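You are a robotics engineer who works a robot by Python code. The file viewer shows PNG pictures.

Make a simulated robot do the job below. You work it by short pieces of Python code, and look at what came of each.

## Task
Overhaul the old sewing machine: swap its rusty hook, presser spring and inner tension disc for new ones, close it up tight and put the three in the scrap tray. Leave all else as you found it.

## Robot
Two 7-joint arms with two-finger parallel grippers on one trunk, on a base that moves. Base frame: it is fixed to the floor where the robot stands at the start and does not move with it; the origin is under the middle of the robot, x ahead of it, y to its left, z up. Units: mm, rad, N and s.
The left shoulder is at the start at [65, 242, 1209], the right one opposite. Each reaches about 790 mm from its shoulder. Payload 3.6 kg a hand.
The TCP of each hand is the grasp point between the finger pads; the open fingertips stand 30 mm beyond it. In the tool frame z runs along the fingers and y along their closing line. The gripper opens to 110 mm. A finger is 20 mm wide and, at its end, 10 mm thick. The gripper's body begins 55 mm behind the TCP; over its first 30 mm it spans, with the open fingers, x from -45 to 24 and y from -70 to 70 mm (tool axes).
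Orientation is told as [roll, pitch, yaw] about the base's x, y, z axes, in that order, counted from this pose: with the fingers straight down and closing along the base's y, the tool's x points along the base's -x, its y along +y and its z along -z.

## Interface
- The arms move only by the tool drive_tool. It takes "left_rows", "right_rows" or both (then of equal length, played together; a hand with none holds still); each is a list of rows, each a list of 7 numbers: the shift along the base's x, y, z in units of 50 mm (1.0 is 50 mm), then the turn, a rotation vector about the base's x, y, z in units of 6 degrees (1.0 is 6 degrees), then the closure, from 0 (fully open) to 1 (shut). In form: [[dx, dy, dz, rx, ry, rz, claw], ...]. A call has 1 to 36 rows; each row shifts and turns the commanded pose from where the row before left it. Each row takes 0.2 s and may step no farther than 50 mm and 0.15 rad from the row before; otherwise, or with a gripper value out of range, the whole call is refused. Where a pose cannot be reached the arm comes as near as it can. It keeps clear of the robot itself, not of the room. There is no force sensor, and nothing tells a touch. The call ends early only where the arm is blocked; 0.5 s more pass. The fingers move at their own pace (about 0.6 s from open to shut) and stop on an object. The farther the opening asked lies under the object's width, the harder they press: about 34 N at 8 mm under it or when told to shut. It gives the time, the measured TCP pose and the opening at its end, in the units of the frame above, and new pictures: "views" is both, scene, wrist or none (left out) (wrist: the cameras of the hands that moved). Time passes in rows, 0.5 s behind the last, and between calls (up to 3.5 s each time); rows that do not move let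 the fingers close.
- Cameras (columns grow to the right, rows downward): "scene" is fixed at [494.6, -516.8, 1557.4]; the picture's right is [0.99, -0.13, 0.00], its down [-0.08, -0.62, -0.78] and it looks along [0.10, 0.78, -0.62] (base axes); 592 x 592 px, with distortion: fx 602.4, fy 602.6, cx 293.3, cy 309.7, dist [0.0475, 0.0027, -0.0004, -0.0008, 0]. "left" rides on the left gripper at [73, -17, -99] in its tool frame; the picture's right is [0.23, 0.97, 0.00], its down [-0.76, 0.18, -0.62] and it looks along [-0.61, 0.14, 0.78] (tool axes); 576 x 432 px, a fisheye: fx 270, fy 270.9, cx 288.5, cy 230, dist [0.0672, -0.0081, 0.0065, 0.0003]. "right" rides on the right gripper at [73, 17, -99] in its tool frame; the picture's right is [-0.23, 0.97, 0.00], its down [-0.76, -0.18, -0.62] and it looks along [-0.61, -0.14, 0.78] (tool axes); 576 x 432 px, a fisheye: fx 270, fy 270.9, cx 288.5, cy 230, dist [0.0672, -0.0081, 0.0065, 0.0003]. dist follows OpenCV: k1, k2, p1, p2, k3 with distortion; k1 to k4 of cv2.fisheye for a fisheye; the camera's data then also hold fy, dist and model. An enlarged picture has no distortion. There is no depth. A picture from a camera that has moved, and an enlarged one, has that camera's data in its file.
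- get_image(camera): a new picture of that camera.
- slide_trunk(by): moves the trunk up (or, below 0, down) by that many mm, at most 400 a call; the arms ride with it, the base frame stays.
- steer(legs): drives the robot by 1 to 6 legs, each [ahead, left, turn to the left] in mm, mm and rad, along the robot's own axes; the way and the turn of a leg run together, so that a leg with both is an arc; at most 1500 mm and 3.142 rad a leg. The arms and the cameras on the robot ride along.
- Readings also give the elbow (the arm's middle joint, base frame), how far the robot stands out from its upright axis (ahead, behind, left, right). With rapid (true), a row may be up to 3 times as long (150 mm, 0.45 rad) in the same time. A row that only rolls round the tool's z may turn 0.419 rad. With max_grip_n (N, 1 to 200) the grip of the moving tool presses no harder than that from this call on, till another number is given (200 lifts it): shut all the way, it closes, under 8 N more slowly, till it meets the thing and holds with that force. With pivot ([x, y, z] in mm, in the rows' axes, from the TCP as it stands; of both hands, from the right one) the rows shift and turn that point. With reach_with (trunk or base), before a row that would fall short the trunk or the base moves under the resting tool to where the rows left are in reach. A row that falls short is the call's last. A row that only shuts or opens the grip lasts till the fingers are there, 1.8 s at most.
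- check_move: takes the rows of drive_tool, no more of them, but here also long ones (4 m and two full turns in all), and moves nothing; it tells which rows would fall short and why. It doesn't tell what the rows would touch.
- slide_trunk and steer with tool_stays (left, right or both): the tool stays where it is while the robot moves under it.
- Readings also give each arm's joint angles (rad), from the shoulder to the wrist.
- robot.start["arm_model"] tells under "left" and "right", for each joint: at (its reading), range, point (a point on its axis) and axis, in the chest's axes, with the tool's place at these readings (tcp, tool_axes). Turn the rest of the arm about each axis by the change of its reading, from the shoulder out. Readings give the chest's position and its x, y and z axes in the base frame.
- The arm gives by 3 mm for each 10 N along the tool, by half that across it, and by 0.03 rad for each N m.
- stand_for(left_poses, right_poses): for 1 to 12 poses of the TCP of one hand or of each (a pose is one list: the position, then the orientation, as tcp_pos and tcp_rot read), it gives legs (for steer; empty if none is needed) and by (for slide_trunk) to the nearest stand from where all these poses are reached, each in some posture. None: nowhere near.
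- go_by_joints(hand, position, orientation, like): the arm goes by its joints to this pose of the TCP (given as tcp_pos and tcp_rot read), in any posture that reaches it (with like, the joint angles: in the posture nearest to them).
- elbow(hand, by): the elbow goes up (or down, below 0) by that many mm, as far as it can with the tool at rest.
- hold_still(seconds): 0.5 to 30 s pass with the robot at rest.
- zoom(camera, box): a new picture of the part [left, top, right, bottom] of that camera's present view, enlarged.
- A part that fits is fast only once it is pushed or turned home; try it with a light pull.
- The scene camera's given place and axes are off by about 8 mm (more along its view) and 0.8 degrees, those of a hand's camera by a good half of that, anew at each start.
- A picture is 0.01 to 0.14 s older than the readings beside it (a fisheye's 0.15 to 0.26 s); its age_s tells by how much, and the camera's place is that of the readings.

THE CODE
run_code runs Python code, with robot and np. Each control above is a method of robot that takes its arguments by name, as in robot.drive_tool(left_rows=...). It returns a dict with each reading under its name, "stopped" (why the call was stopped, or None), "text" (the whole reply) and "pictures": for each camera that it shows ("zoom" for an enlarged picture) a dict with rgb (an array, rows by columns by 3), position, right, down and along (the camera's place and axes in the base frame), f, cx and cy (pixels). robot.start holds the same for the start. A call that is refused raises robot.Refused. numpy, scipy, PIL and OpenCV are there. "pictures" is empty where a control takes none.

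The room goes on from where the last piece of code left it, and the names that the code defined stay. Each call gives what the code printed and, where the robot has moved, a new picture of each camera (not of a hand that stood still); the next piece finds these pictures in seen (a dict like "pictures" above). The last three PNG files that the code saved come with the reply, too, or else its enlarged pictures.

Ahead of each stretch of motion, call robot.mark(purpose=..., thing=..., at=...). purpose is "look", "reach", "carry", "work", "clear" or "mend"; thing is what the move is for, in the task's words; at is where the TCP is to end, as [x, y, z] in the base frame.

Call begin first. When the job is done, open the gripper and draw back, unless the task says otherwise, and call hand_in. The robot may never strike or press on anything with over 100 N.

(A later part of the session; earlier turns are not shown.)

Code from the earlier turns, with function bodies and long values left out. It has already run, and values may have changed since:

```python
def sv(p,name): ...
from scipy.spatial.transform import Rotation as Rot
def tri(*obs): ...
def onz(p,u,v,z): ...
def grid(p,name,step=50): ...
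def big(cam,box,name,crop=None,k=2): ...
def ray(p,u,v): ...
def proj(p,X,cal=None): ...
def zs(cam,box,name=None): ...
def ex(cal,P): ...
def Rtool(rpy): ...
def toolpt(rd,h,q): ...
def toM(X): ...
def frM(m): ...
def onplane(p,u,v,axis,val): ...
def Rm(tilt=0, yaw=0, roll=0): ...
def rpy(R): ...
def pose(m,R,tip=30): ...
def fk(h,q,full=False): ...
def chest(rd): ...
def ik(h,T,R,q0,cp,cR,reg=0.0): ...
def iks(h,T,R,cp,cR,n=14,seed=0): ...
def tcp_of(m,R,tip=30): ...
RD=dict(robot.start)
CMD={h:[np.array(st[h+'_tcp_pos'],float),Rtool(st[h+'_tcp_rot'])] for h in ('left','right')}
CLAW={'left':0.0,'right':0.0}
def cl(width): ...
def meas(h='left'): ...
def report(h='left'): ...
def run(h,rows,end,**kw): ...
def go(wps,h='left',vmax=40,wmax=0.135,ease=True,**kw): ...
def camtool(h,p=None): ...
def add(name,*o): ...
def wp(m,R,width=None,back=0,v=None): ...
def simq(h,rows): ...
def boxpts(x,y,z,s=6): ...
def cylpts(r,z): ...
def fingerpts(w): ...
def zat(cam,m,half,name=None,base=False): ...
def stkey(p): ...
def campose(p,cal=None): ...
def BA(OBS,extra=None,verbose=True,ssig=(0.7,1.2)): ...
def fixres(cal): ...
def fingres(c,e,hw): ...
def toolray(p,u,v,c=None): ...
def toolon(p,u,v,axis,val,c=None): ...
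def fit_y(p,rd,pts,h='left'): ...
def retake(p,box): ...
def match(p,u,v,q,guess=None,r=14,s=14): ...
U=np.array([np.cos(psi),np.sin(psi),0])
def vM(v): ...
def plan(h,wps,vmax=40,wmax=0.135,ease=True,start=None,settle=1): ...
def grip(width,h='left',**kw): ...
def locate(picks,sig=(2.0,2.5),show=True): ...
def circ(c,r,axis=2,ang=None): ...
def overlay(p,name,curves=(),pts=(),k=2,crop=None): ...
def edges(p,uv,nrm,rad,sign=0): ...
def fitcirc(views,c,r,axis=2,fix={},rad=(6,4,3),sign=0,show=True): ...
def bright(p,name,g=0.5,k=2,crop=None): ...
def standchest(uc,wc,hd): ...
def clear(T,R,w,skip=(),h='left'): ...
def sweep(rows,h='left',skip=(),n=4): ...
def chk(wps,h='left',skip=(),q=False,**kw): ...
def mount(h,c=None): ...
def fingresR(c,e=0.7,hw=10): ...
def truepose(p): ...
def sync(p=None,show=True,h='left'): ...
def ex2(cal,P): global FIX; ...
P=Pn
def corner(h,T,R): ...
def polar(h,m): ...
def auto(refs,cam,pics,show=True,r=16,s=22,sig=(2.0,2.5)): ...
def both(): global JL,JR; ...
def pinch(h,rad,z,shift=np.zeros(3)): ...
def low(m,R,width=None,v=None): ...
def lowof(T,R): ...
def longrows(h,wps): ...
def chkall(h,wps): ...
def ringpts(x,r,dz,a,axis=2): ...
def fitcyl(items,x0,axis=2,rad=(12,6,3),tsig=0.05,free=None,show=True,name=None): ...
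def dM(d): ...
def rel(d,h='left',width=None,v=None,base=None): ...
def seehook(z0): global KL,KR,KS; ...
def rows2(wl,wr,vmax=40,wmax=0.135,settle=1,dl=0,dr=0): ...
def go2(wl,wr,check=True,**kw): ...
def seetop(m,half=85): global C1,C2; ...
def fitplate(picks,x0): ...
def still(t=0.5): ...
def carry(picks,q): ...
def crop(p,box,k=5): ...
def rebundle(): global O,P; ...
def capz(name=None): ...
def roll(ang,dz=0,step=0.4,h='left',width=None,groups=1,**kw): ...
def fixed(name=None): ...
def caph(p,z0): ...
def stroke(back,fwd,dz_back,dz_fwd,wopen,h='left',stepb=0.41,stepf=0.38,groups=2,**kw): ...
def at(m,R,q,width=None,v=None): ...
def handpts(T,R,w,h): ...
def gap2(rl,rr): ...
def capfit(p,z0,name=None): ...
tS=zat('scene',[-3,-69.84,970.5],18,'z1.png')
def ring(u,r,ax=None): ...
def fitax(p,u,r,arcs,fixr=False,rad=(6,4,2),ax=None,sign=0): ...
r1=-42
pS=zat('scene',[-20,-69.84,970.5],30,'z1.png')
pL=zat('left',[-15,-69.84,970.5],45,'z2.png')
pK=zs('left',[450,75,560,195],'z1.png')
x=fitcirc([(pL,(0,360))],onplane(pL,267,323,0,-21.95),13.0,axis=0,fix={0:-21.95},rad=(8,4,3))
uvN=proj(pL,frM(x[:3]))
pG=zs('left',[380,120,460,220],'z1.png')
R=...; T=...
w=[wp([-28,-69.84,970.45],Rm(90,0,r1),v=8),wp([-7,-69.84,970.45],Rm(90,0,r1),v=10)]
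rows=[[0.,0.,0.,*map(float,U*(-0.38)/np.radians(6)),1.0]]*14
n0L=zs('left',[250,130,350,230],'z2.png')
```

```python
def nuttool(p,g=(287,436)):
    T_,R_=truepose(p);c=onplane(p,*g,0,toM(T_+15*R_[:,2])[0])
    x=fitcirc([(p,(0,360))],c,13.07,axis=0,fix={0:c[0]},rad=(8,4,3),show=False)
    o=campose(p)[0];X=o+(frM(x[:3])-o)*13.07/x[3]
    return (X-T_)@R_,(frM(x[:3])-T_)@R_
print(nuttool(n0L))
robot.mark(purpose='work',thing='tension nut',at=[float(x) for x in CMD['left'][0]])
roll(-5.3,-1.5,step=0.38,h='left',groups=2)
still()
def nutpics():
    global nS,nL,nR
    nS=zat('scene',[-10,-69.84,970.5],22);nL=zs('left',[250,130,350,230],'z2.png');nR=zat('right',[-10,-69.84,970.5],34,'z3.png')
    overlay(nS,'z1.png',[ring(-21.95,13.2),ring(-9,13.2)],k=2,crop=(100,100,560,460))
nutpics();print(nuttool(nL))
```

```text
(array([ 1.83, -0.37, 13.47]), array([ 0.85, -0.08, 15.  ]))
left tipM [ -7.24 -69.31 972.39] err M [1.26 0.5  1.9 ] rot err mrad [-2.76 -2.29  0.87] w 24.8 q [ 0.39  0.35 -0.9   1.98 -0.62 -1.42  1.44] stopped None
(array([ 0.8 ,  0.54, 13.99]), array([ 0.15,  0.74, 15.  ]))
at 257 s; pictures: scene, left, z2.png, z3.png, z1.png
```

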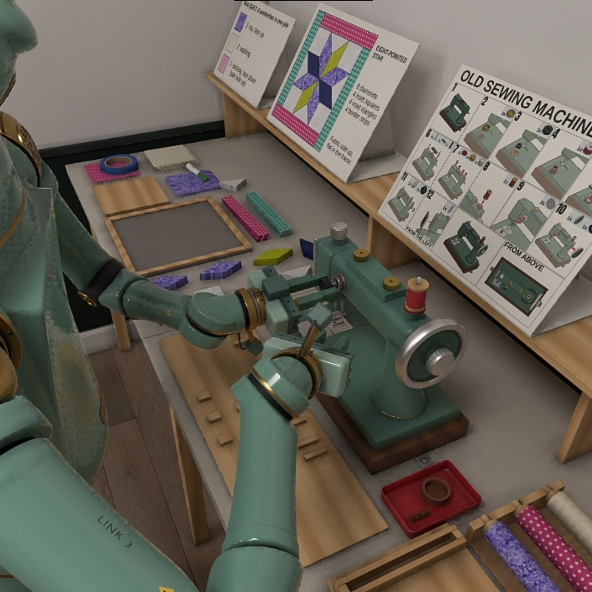

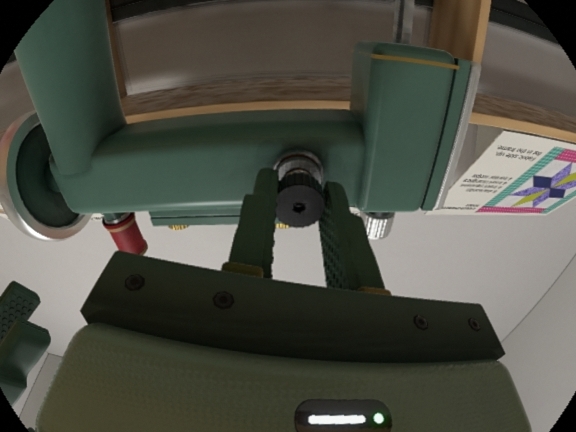

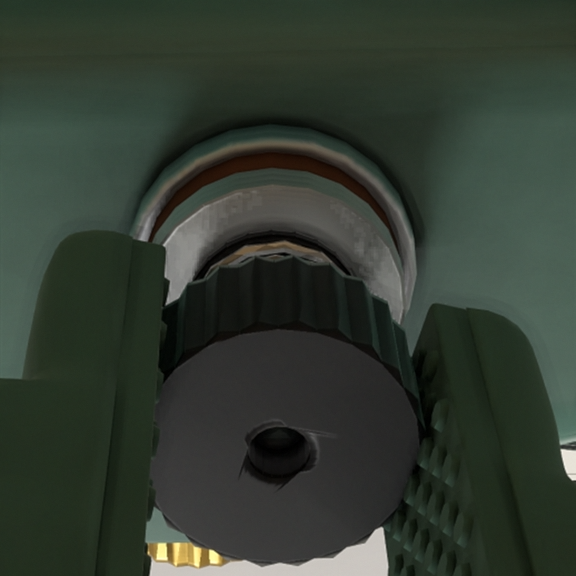

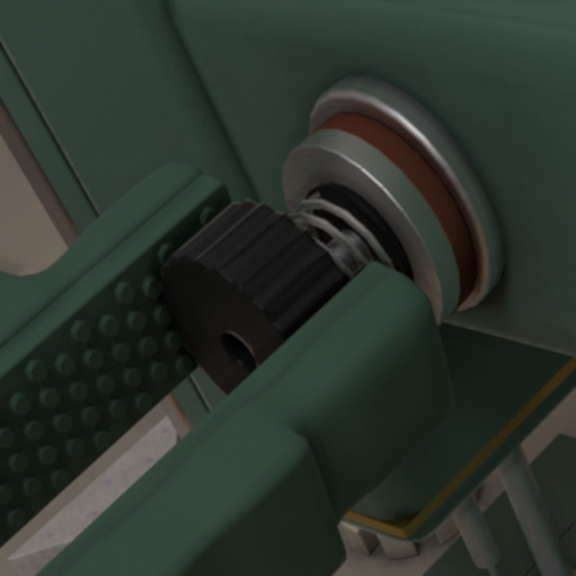

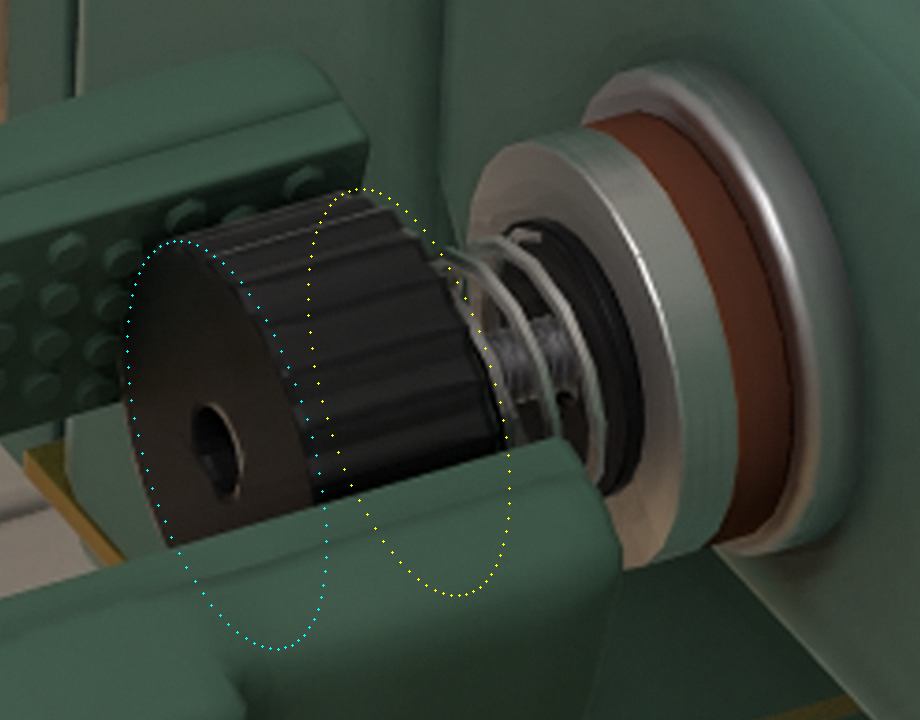

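```python
def nutu(p,u0):
    x=fitcirc([(p,(0,360))],[u0,-69.81,970.28],2.77,axis=0,fix={1:-69.81,2:970.28,3:2.77},rad=(8,4,2),show=False)
    y=fitcirc([(p,(20,100))],[u0,-69.96,970.4],12.88,axis=0,fix={1:-69.96,2:970.4,3:12.88},rad=(6,4,2),show=False)
    return round(x[0],2),round(y[0],2)
print(nutu(tS,-21.95),nutu(nS,-22.5))
print([k for k in RD.keys()]);print(toM(np.array(RD['left_elbow'])),toM(np.array(RD['right_elbow'])))
rows=[[0.,0.,0.,*map(float,U*(0.4)/np.radians(6)),0.66]]*11
print(robot.check_move(left_rows=rows)['text'])
```

```text
(np.float64(-21.95), np.float64(-21.99)) (np.float64(-22.6), np.float64(-22.36))
['stopped', 'text', 'clock', 'left_tcp_pos', 'left_tcp_rot', 'left_width', 'left_joint angles', 'left_elbow', 'right_tcp_pos', 'right_tcp_rot', 'right_width', 'right_joint angles', 'right_elbow', 'trunk travel left (down, up)', 'robot x, y, heading', 'stands out', 'chest position', 'chest axes', 'pictures', 'arm_model', "right joints allow a turn about the tool's z of", "left joints allow a turn about the tool's z of"]
[-349.01  188.68  919.75] [-395.66 -590.55 1065.75]
every row is in reach
at 257 s; pictures: scene
```

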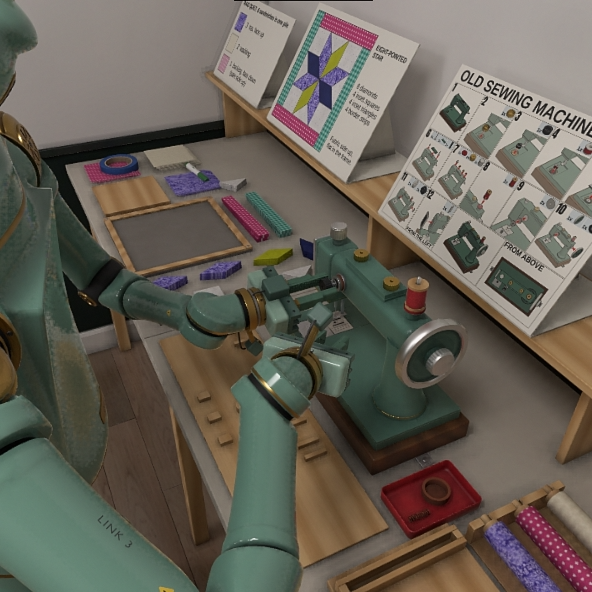

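```python
stroke(5.55,-5.55,1.3,-2.2,37,h='left',stepf=0.40)
still();nutpics();u1=nutu(nS,-23.3);print(u1)
if u1[0]>-24.0:
    stroke(5.55,-5.55,1.4,-2.2,37,h='left',stepf=0.40)
    still();nutpics();print(nutu(nS,u1[0]-0.8))
```

```text
left tipM [ -6.48 -69.84 973.72] err M [ 2.92 -0.07  3.1 ] rot err mrad [ 2.35 -5.02  2.34] w 24.8 q [ 0.38  0.34 -0.89  1.98 -0.64 -1.41  1.42] stopped None
(np.float64(-23.31), np.float64(-23.11))
left tipM [ -8.67 -70.9  972.59] err M [ 1.53 -0.91  2.1 ] rot err mrad [-5.61 -3.24 -5.12] w 25.1 q [ 0.37  0.34 -0.89  1.98 -0.64 -1.4   1.42] stopped None
(np.float64(-24.04), np.float64(-23.95))
at 274 s; pictures: scene, z2.png, z3.png, z1.png
```

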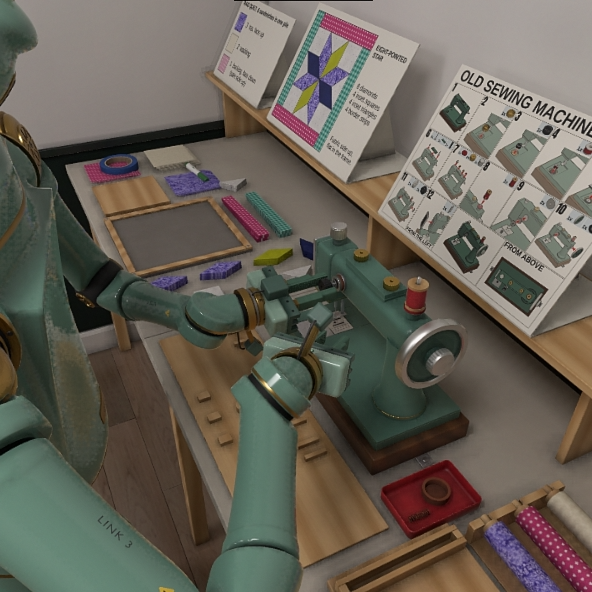

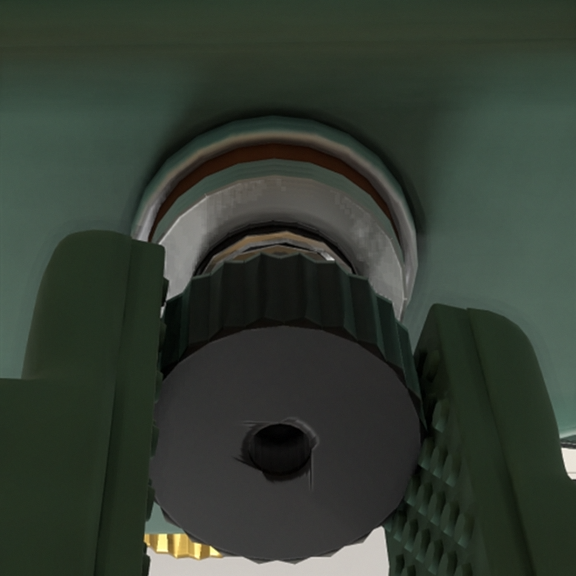

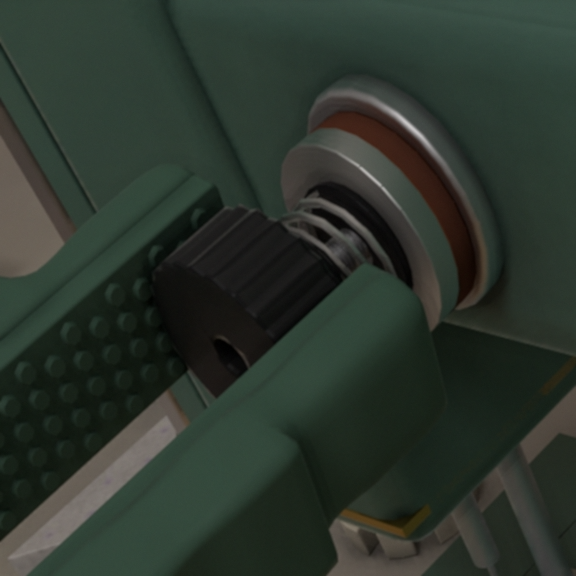

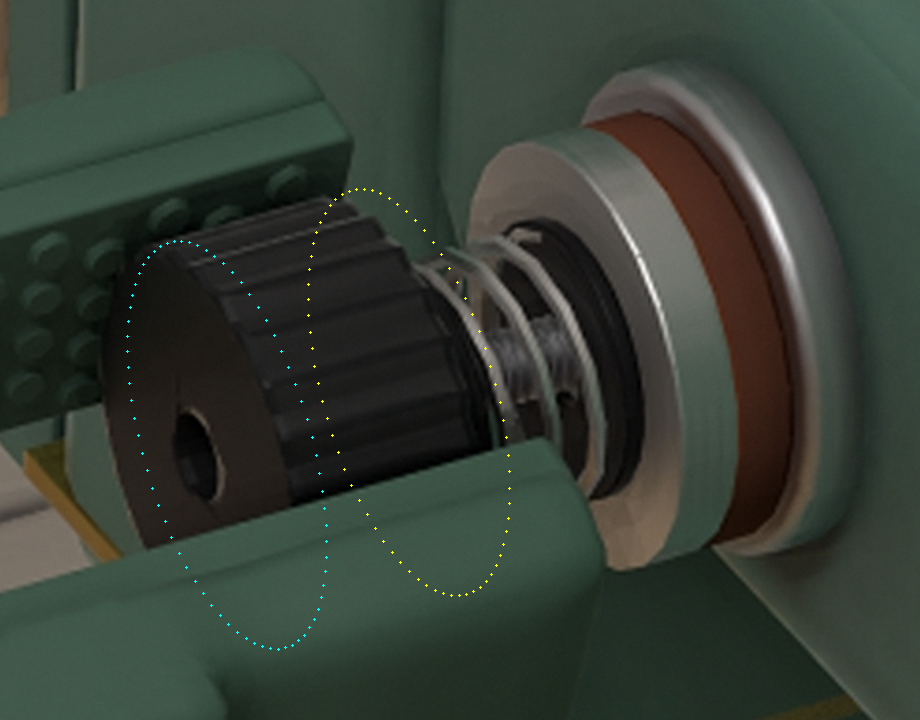

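```python
u=-24.04;NST=3
for k in range(4):
    stroke(5.55,-5.55,1.5,-2.25,37,h='left',stepf=0.40);NST+=1
    still();nutpics()
    a=nutu(nS,u-0.7);b=nutu(nS,u-2.0);print(NST,a,b)
    if abs(a[0]-(u-0.71))>0.25 or abs(b[0]-a[0])>0.3 and abs(b[1]-a[1])>0.3 and False: break
    if abs(a[1]-(u-0.65))>0.4: break
    u=a[0]
```

```text
left tipM [ -9.66 -71.51 972.6 ] err M [ 1.29 -1.63  2.  ] rot err mrad [-2.57 -6.08 -1.58] w 25.0 q [ 0.37  0.34 -0.89  1.99 -0.64 -1.4   1.42] stopped None
4 (np.float64(-24.77), np.float64(-24.61)) (np.float64(-24.77), np.float64(-25.52))
left tipM [-11.19 -69.15 973.01] err M [0.51 0.7  2.5 ] rot err mrad [ 4.03 -0.53 -0.19] w 25.5 q [ 0.36  0.33 -0.89  1.99 -0.65 -1.4   1.41] stopped None
5 (np.float64(-25.03), np.float64(-25.91)) (np.float64(-27.08), np.float64(-26.98))
at 291 s; pictures: scene, z2.png, z3.png, z1.png
```

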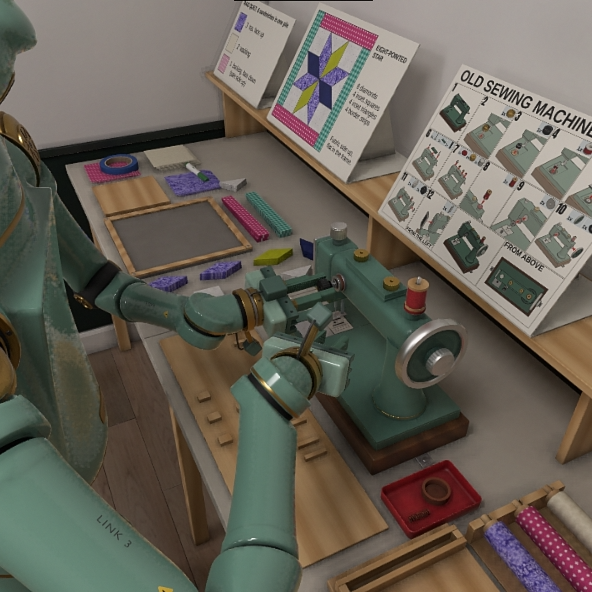

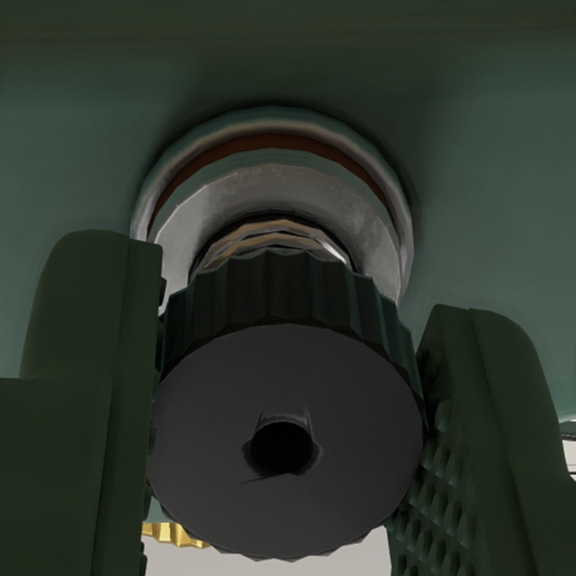

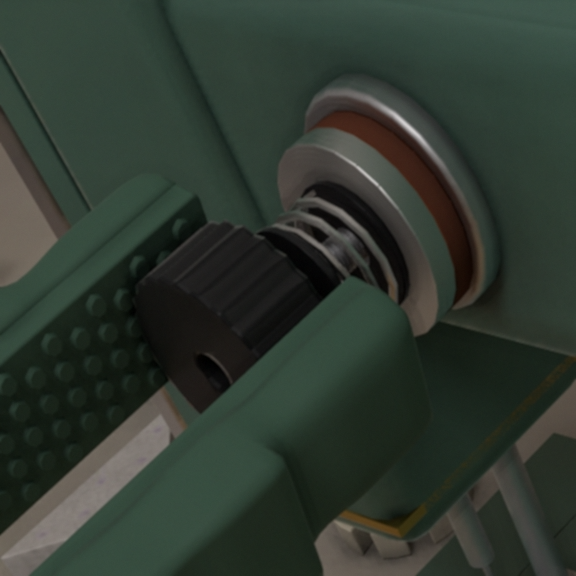

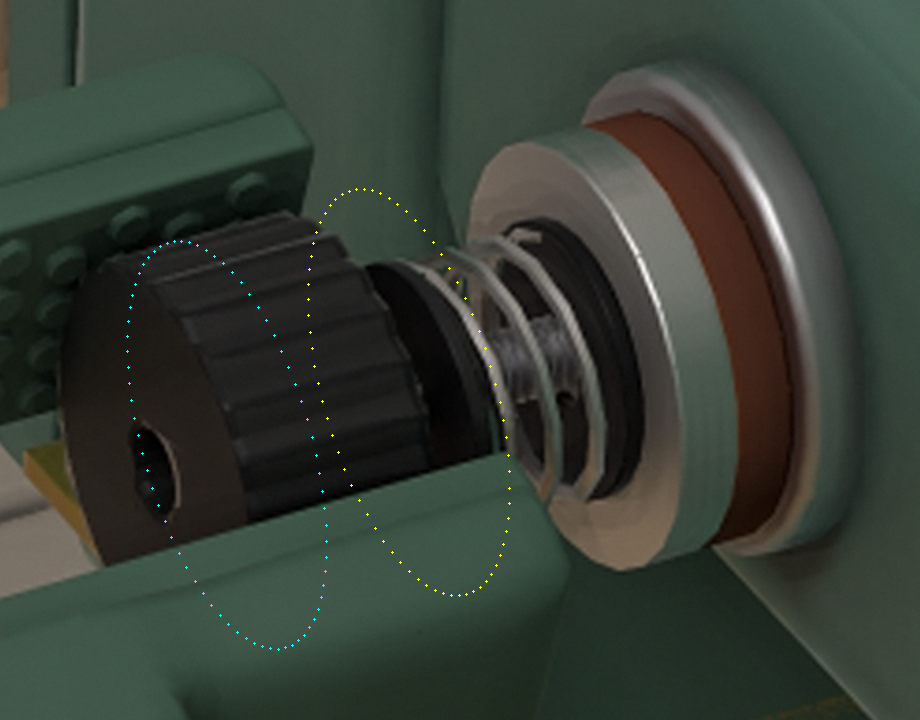

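```python
NUT_FREE=[CMD['left'][0].copy(),CMD['left'][1].copy()];NUT_FREE_U=-27.05
print(toM(NUT_FREE[0]+30*NUT_FREE[1][:,2]), np.degrees(Rot.from_matrix(Rm(90,0,0).T@NUT_FREE[1]).as_rotvec()))
rl0=np.degrees(Rot.from_matrix(Rm(90,0,0).T@NUT_FREE[1]).as_rotvec())[2]
RH=Rm(90,0,180)
wl=[rel([-12,0,0],'left',v=6),rel([-26,0,0],'left',v=14),wp([-56,-20,975],Rm(90,-20,rl0)),wp([-55,50,980],Rm(90,-52,rl0))]
chk(wl,'left',q=True,skip=('tension',))
T,R=wl[-1][:2];print('cam',toM(T+R@np.array([73,-17,-99])))
wr=[rel([0,0,0],'right'),wp([-80,-150,985],Rm(78,24,180),32),wp([-58,-78,971],Rm(89,2,180),32),wp([-36,-69.84,970.2],RH,32,v=12)]
chk(wr,'right',q=True)
```

```text
[-11.7  -69.84 970.45] [ 0.   -0.   14.33]
12 rows: every row is in reach
clearance [(31.6, ('fing', 'arm'), 1), (37.7, ('fing', 'head'), 1), (46.1, ('fing', 'brass'), 1), (64.1, ('fing', 'cap'), 1)]
    [ 0.35  0.33 -0.89  1.99 -0.65 -1.4   1.41] 0.0
    [ 0.3   0.41 -0.91  2.1  -0.66 -1.39  1.41] 0.0
    [ 0.26  0.95 -0.88  2.27 -0.71 -0.91  1.62] 0.0
    [ 0.37  1.31 -0.94  2.1  -1.69 -0.51  2.7 ] 0.0
cam [-133.16  152.64  905.06]
10 rows: right hand would fall short: row 5, 6, 7, 8, 9 (row 5: the arm would meet the other arm; short by 25.0 mm and 0.122 rad; the last pose is in reach with the trunk moved by -100.0 mm; with reach_with the robot looks for a place from which the rows are in reach)
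clearance [(14.0, ('fing', 'tension'), 9), (49.0, ('fing', 'head'), 9), (53.0, ('fing', 'arm'), 9), (67.0, ('fing', 'brass'), 9)]
    [ 0.93  0.75 -1.24  2.18  0.36 -0.75 -2.07] 0.0
    [ 0.6   0.29 -1.18  2.05 -0.22 -1.16 -1.8 ] 0.0
    [ 0.53 -0.05 -1.22  1.66 -0.68 -1.32 -1.5 ] 0.0
    [ 0.56 -0.1  -1.21  1.57 -0.71 -1.31 -1.46] 0.0
at 291 s; pictures: scene
```

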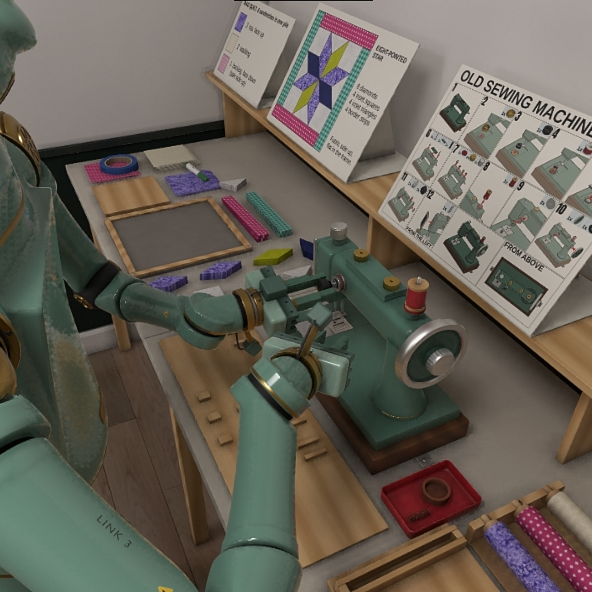

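```python
for tl,yw,m in [(90,-30,[-62,52,978]),(70,-35,[-58,50,965]),(65,-45,[-55,48,962]),(60,-55,[-50,45,960])]:
    wl=[rel([-12,0,0],'left',v=6),rel([-26,0,0],'left',v=14),wp([-58,-20,970],Rm(90+(tl-90)*.4,yw*.4,rl0)),wp(m,Rm(tl,yw,rl0))]
    rows,_=plan('left',wl);T,R=wl[-1][:2]
    print(tl,yw,len(rows),simq('left',rows)[-1][0],'cam',toM(T+R@np.array([73,-17,-99])), 'angle to stud',np.degrees(np.arccos(((frM([0,-70,970])-(T+R@np.array([73,-17,-99])))/np.linalg.norm(frM([0,-70,970])-(T+R@np.array([73,-17,-99]))))@(R@np.array([-0.61,0.14,0.78])))).round())
    rl,rr,el,er=rows2(wl,wr)
    rr=[[0.]*6+[CLAW['right']]]*6+rr;rl=rl+[rl[-1]]*6
    print('  ',gap2(rl,rr),robot.check_move(left_rows=rl,right_rows=rr)['text'])
```

```text
90 -30 9 [ 0.14  1.22 -0.79  2.27 -0.97 -0.79  1.99] cam [-172.92  117.89  903.06] angle to stud 28.0
   [ 56.  57.  60.  84. 133. 176. 195. 183. 151. 117.  85.  55.  39.  34.  31.  31.] every row is in reach
70 -35 11 [ 0.31  1.34 -0.78  2.35 -0.12 -0.61  1.32] cam [-177.37  135.54  938.7 ] angle to stud 18.0
   [ 56.  57.  59.  70. 104. 138. 150. 146. 139. 120.  88.  58.  43.  37.  35.  35.  35.] every row is in reach
65 -45 12 [ 0.59  1.41 -0.98  2.27  0.23 -0.34  0.9 ] cam [-158.93  154.2   948.6 ] angle to stud 13.0
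   [ 56.  57.  59.  74. 105. 136. 146. 138. 128. 121. 102.  72.  57.  52.  47.  47.  47.  47.] every row is in reach
60 -55 14 [ 1.05  1.41 -1.37  2.16  1.27 -0.26 -0.15] cam [-134.26  168.12  959.6 ] angle to stud 8.0
   [ 56.  57.  59.  69.  95. 121. 130. 118. 103.  91.  80.  72.  69.  57.  51.  51.  51.  51.  51.  51.] every row is in reach
at 291 s; pictures: scene
```

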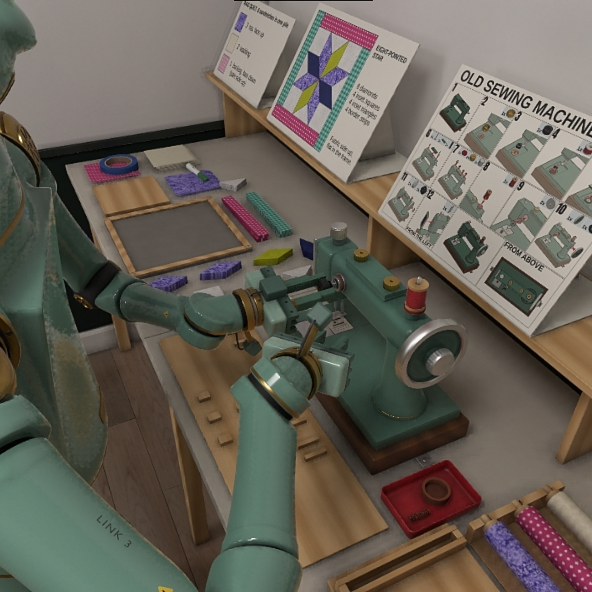

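```python
wl=[rel([-12,0,0],'left',v=6),rel([-26,0,0],'left',v=14),wp([-52,-15,970],Rm(82,-13,rl0)),wp([-34,64,968],Rm(70,-33,rl0))]
wr=[wp([-80,-150,985],Rm(78,24,180),32),wp([-60,-78,971],Rm(89,2,180),32),wp([-32,-69.84,970.0],RH,32,v=14)]
chk(wl,'left',skip=('tension',))
rl,rr,el,er=rows2(wl,wr,dr=6);g=gap2(rl,rr);print(g)
if g.min()>25:
    robot.mark(purpose='carry',thing='tension nut',at=[float(x) for x in wl[-1][0]])
    go2(wl,wr,dr=6)
    still()
    pS=zat('scene',[-10,-69.84,970.5],25,'z1.png')
    pL=zat('left',[-10,-69.84,970.5],32,'z2.png')
    pR=zat('right',[-5,-69.84,970.5],45,'z3.png')
```

```text
10 rows: every row is in reach
clearance [(31.7, ('fing', 'arm'), 1), (37.8, ('fing', 'head'), 1), (46.2, ('fing', 'brass'), 1), (64.2, ('fing', 'cap'), 1)]
[ 56.  57.  60.  82. 122. 158. 175. 182. 167. 132.  98.  65.  52.  48.  45.  45.]
left tipM [-32.76  63.83 969.  ] err M [ 1.22 -0.2   0.99] rot err mrad [ 4.11 -1.33 -0.46] w 25.5 q [ 0.34  1.33 -0.74  2.3  -0.04 -0.58  1.27] stopped None
right tipM [-33.27 -69.68 971.38] err M [-1.27  0.14  1.45] rot err mrad [-3.5   1.47  0.63] w 32.5 q [ 0.52 -0.12 -1.16  1.57 -0.76 -1.25 -1.51] stopped None
at 295 s; pictures: scene, right, left, z1.png, z2.png, z3.png
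```

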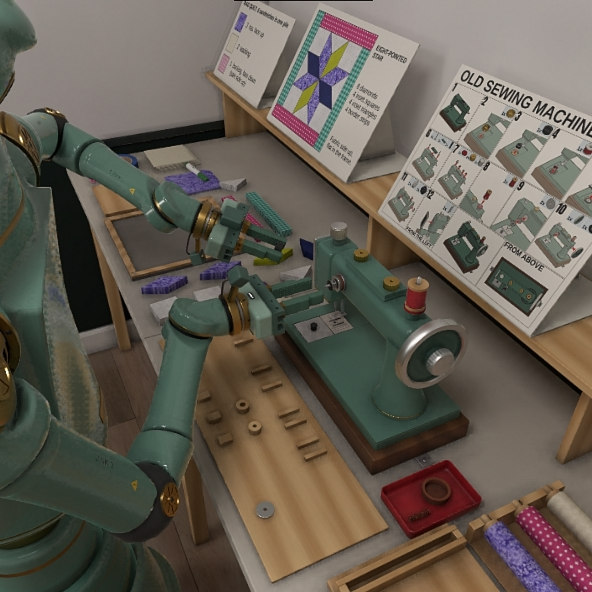

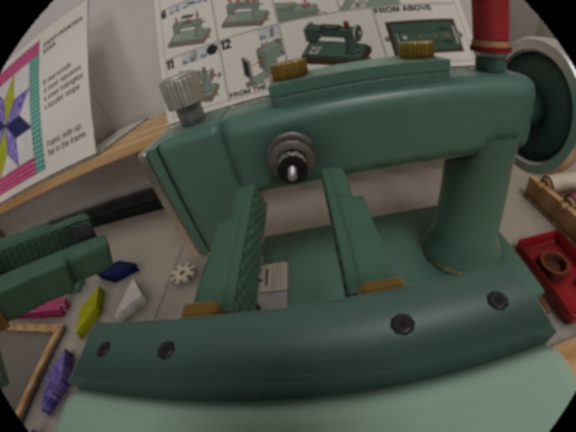

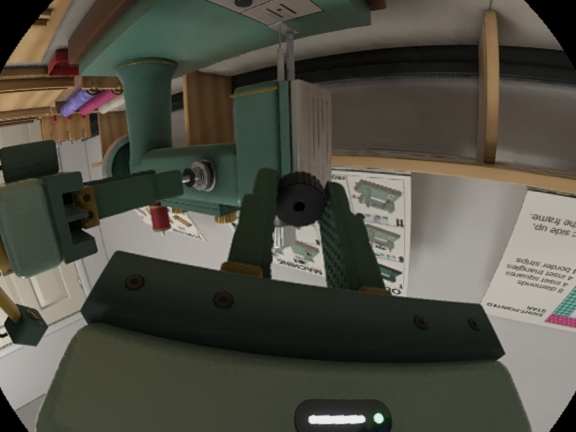

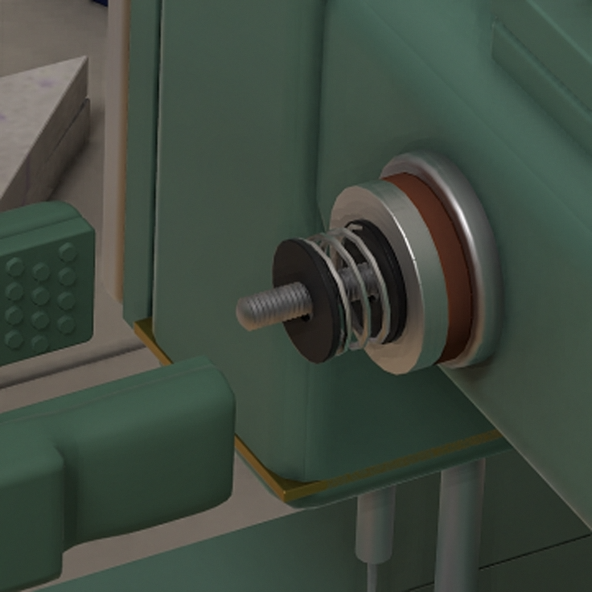

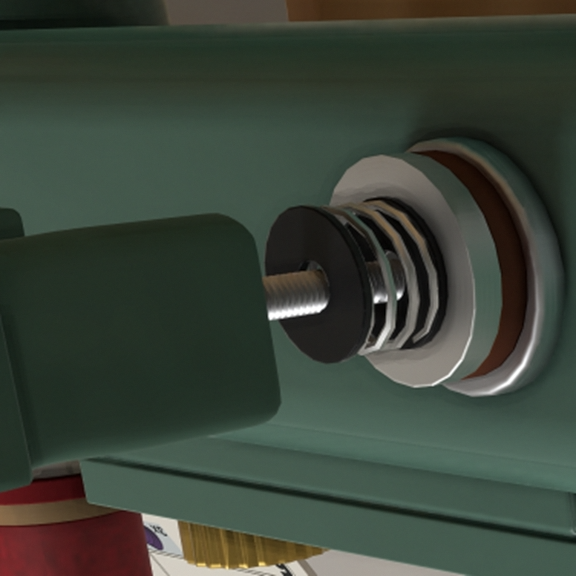

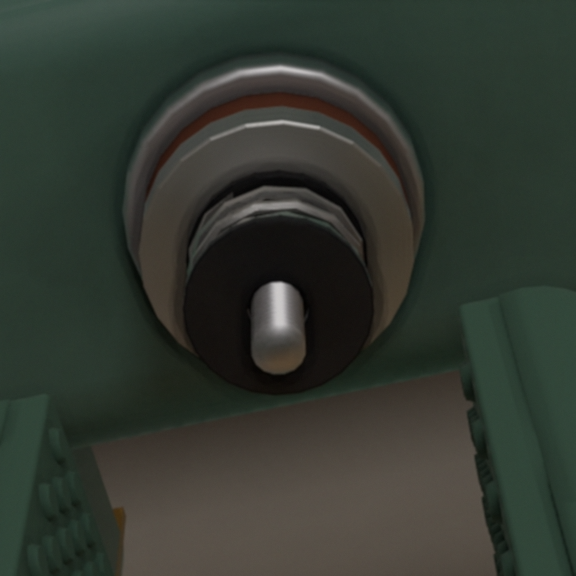

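```python
pS=zat('scene',[-3,-69.84,970.5],16)
def f2(p,c,r,arcs,fix,rad=(8,4,2),sign=0): return fitcirc([(p,arcs)],c,r,axis=0,fix=fix,rad=rad,sign=sign)
xw=f2(pS,[-9,-69.84,970],9,[(0,360)],{1:-69.84})
xo=f2(pS,[3.1,-69.84,969.9],14,[(-60,30),(60,290)],{1:-69.84})
xo2=f2(pS,[7.1,-69.84,969.9],14,[(90,250)],{1:-69.84,2:xo[2],3:xo[3]})
xr2=f2(pS,[11.1,-69.84,969.9],14,[(90,250)],{1:-69.84,2:xo[2],3:xo[3]})
xb=f2(pS,[15,-69.84,970.4],16,[(70,270)],{1:-69.84,2:970.4})
overlay(pS,'z1.png',[circ(x[:3],x[3],0) for x in (xw,xo,xo2,xr2,xb)]+[circ([-19,-69.84,970.45],2.5,0)],k=2)
```

```text
centre [ -8.98 -69.84 969.62] dia 18.18 rms 0.33
centre [  2.9  -69.84 969.56] dia 27.85 rms 0.32
centre [  6.97 -69.84 969.56] dia 27.85 rms 0.24
centre [ 10.97 -69.84 969.56] dia 27.85 rms 0.59
centre [ 14.79 -69.84 970.4 ] dia 32.1 rms 0.59
at 295 s; pictures: z1.png
```

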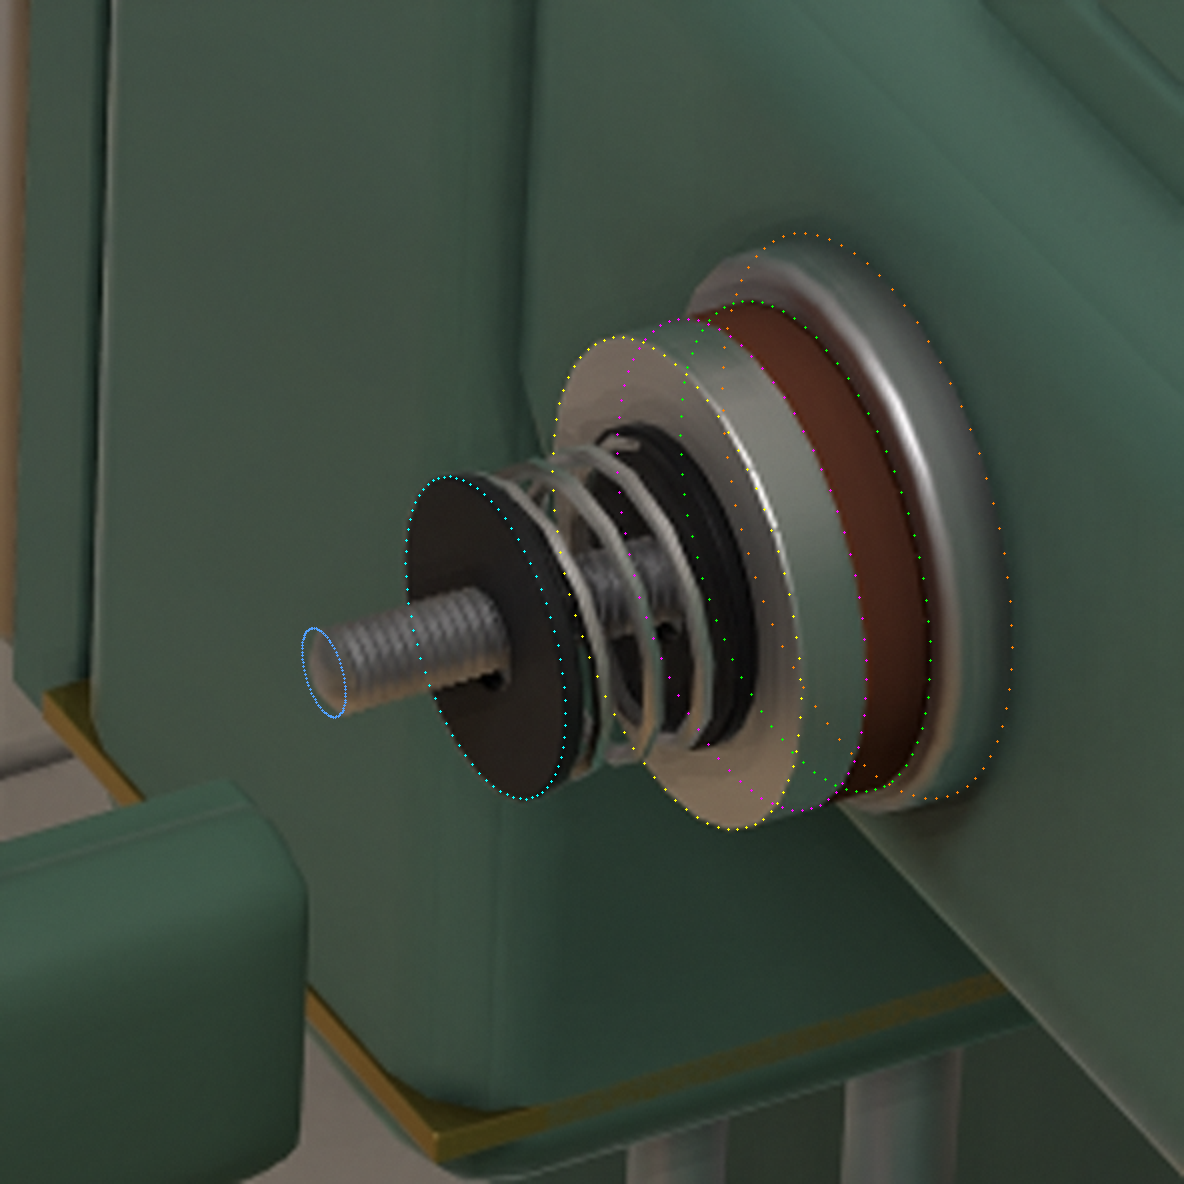

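```python
P['washer']=frM([-9,-69.84,969.62]);P['odisc']=frM([2.95,-69.84,969.6])
xw=f2(pR,onplane(pR,279,305,0,-9),9.1,[(0,360)],{0:-9})
xo=f2(pR,onplane(pR,278,250,0,2.95),13.95,[(-30,210)],{0:2.95})
uvW=proj(pR,frM(xw[:3]));uvO=proj(pR,frM(xo[:3]))
pA=zs('right',[160,245,300,325],'z1.png')
for n in ['gear1','gear2','nhole','nBR','bedBL']: print(n,proj(pA,P[n]))
pB=zs('right',[470,215,576,335],'z2.png')
for n in ['boltR','bedFR']: print(n,proj(pB,P[n]))
overlay(pR,'z3.png',[circ(xw[:3],xw[3],0),circ(xo[:3],xo[3],0)],k=1)
```

```text
centre [ -9.   -69.2  971.61] dia 18.53 rms 0.39
centre [  2.95 -69.2  971.6 ] dia 28.23 rms 0.37
gear1 [-16.76 515.28]
gear2 [121.49 233.  ]
nhole [431.65 258.51]
nBR [531.41 183.45]
bedBL [291.87 121.2 ]
boltR [161.76 219.98]
bedFR [333.21 319.37]
at 295 s; pictures: z1.png, z2.png, z3.png
```

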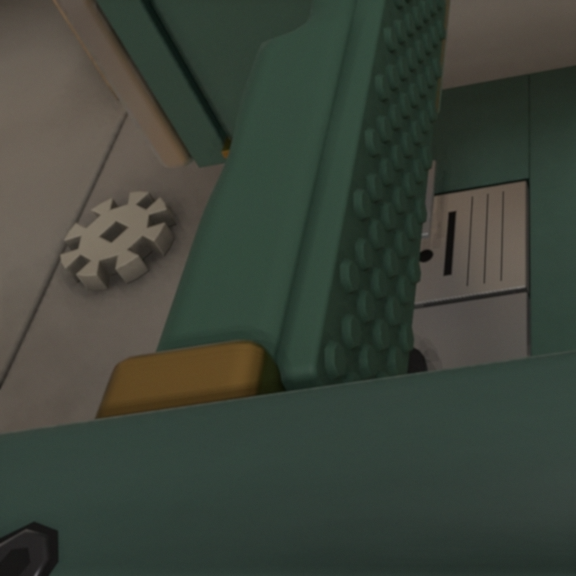

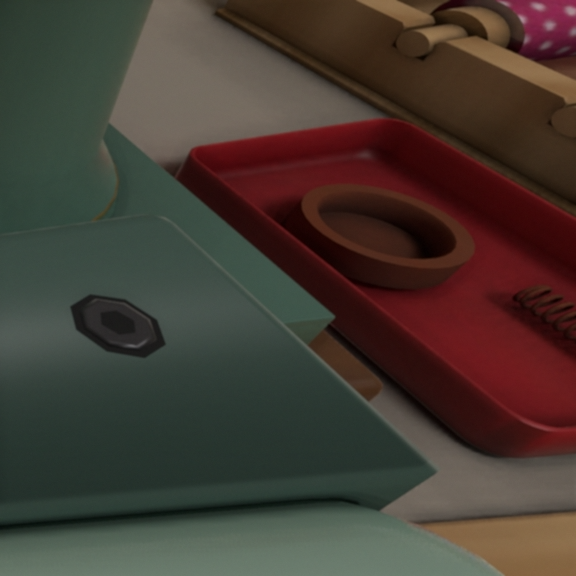

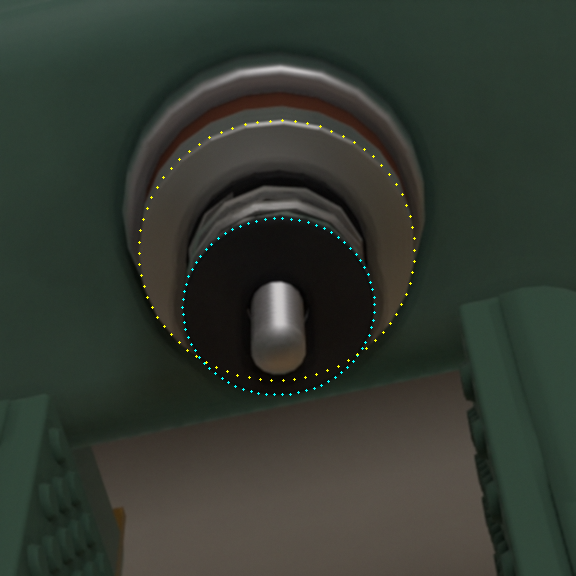

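```python
T,R=locate([(pR,'washer',*uvW),(pR,'odisc',*uvO),(pA,'gear2',115,232),(pA,'nhole',426,255.5),(pA,'nBR',527,180.5),(pB,'bedFR',334,317)])
TR_=[T,R]
REFA=[(pA,'gear2',115,232),(pA,'nBR',527,180.5),(pB,'bedFR',334,317)]
xwl=f2(pL,onplane(pL,313,285,0,-9),9.1,[(0,360)],{0:-9})
xol=f2(pL,onplane(pL,400,272,0,2.95),13.95,[(-110,110)],{0:2.95})
lA=zs('left',[215,0,335,110],'z3.png')
for n in ['goldR','goldL','nhole','knob','nBR','pFL','nFL']: print(n,proj(lA,P[n]))
def fing(T,R,w): return [toM(T+np.array([[xx,s*w/2,zz] for xx in (-10,10) for zz in np.linspace(8,30,12)]+[[xx,s*w/2,30] for xx in np.linspace(-10,10,10)]+[[xx,s*(w/2+10),30] for xx in np.linspace(-10,10,10)])@R.T) for s in (1,-1)]
pS2=zat('scene',[-25,-69.84,970.5],25)
overlay(pS2,'z1.png',fing(T,R,32.2),k=2)
```

```text
station [ 0.74  1.42  1.66  0.97  2.25 -0.34] res [-0.   0.1 -0.1  0.1  0.3 -0.6  0.2  0.3 -0.2  0.1  0.1 -0.2]
right cam-based tip [-34.11 -69.15 969.14] minus cmd [-2.11  0.66 -0.84] rot [-3.02  0.81  0.84]
centre [ -9.   -69.46 968.93] dia 18.04 rms 0.39
centre [  2.95 -69.5  968.98] dia 27.78 rms 0.23
goldR [128.19 516.43]
goldL [300.75 491.16]
nhole [308.23  85.04]
knob [152.34  30.23]
nBR [266.45 179.66]
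pFL [ 159.31 -286.89]
nFL [389.63 -29.12]
at 295 s; pictures: z3.png, z1.png
```

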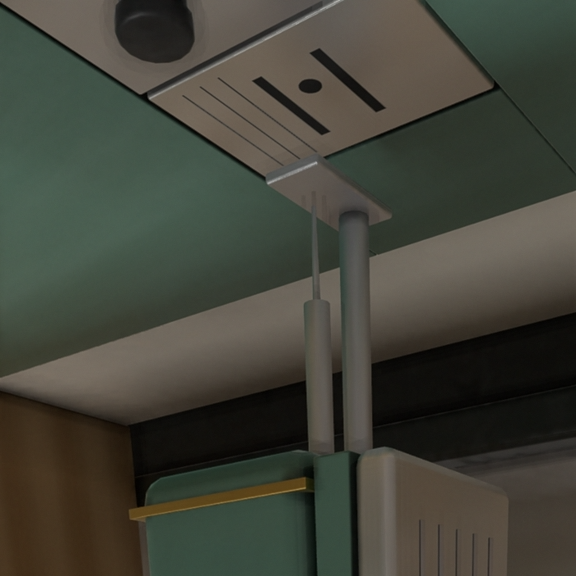

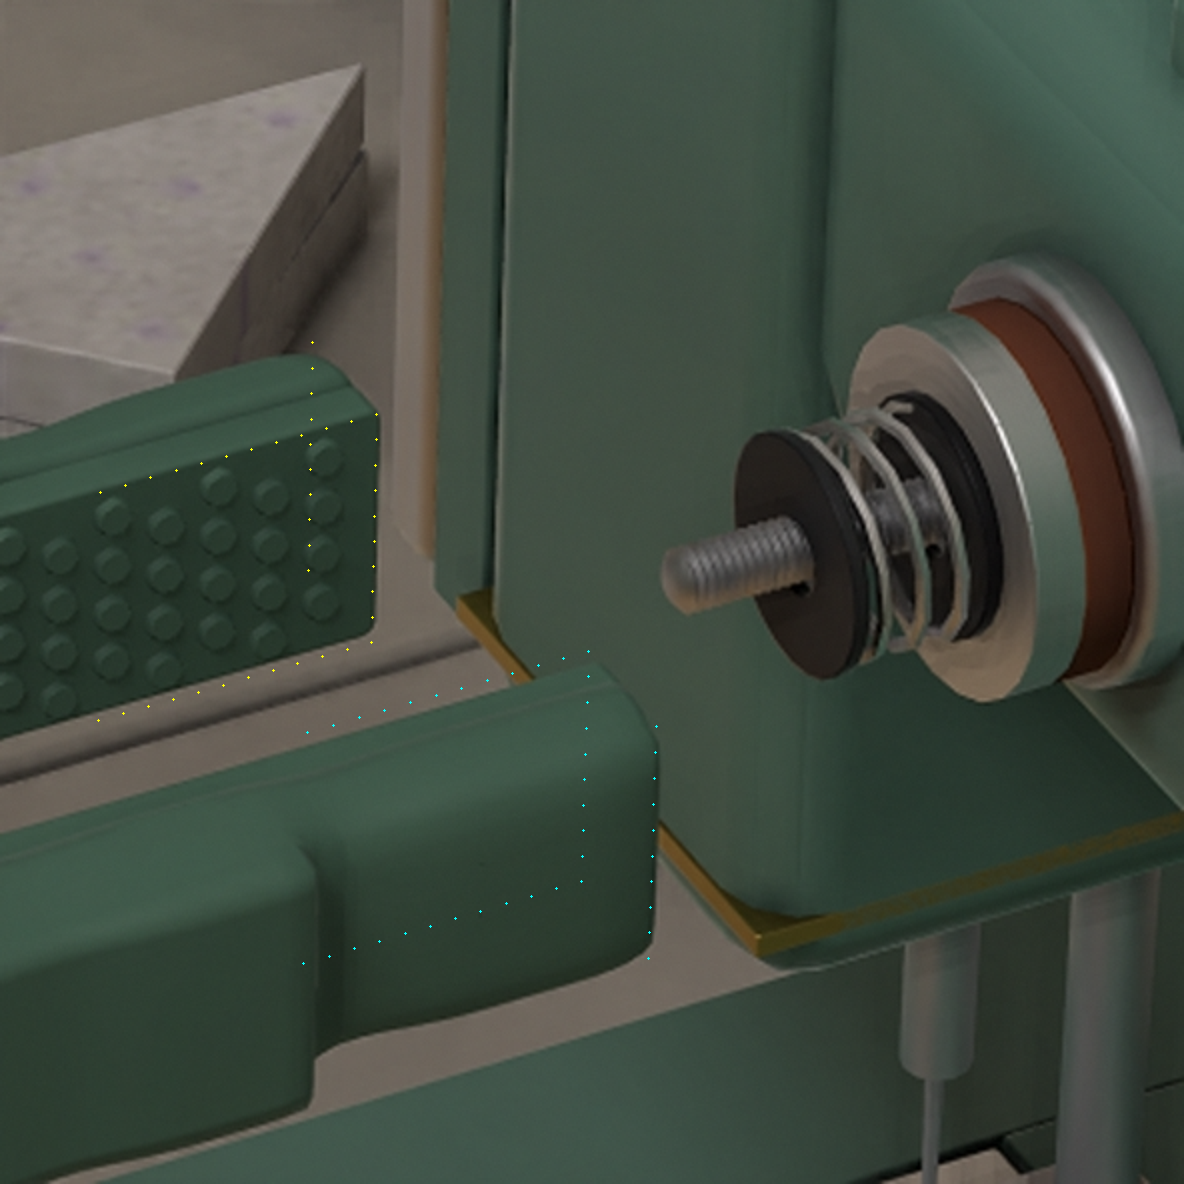

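```python
locate([(pL,'washer',*proj(pL,frM(xwl[:3]))),(pL,'odisc',*proj(pL,frM(xol[:3]))),(lA,'nhole',310.5,86),(lA,'knob',154,31),(lA,'nFR',148,95)])
CMD['right']=[TR_[0]+dM([0.3,0,-0.2]),TR_[1]]
w=[wp([-22,-69.84,969.62],RH,32,v=8),wp([1.3,-69.84,969.62],RH,32,v=10)]
robot.mark(purpose='reach',thing='tension spring',at=[float(x) for x in w[-1][0]])
go(w,h='right',ease=False)
grip(0,'right',max_grip_n=15)
still()
G_TS=[CMD['right'][0].copy(),CMD['right'][1].copy()]
def tens(u=-3):
    global pS,pL,pR
    pS=zat('scene',[u,-69.84,970.5],20,'z1.png');pL=zat('left',[u,-69.84,970.5],30,'z2.png');pR=zs('right',[250,135,340,235],'z3.png')
tens()
```

```text
station [ 0.05  0.32 -0.62 -0.67  0.56 -2.82] res [ 0.2  0.2  0.1 -0.1 -0.3 -0.8  0.7 -0.7 -0.9  2.2]
left cam-based tip [-32.88  65.5  968.16] minus cmd [1.12 1.49 0.18] rot [ 1.98 -0.6  -0.38]
right tipM [  0.31 -70.4  970.68] err M [-0.99 -0.61  1.13] rot err mrad [-2.17  1.76  1.63] w 32.5 q [ 0.59 -0.15 -1.13  1.45 -0.75 -1.19 -1.49] stopped None
right tipM [  0.09 -70.38 971.28] err M [-1.21 -0.64  1.63] rot err mrad [3.79 0.19 3.44] w 18.1 q [ 0.59 -0.15 -1.13  1.45 -0.75 -1.19 -1.48] stopped None
at 298 s; pictures: scene, right, z1.png, z2.png, z3.png
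```

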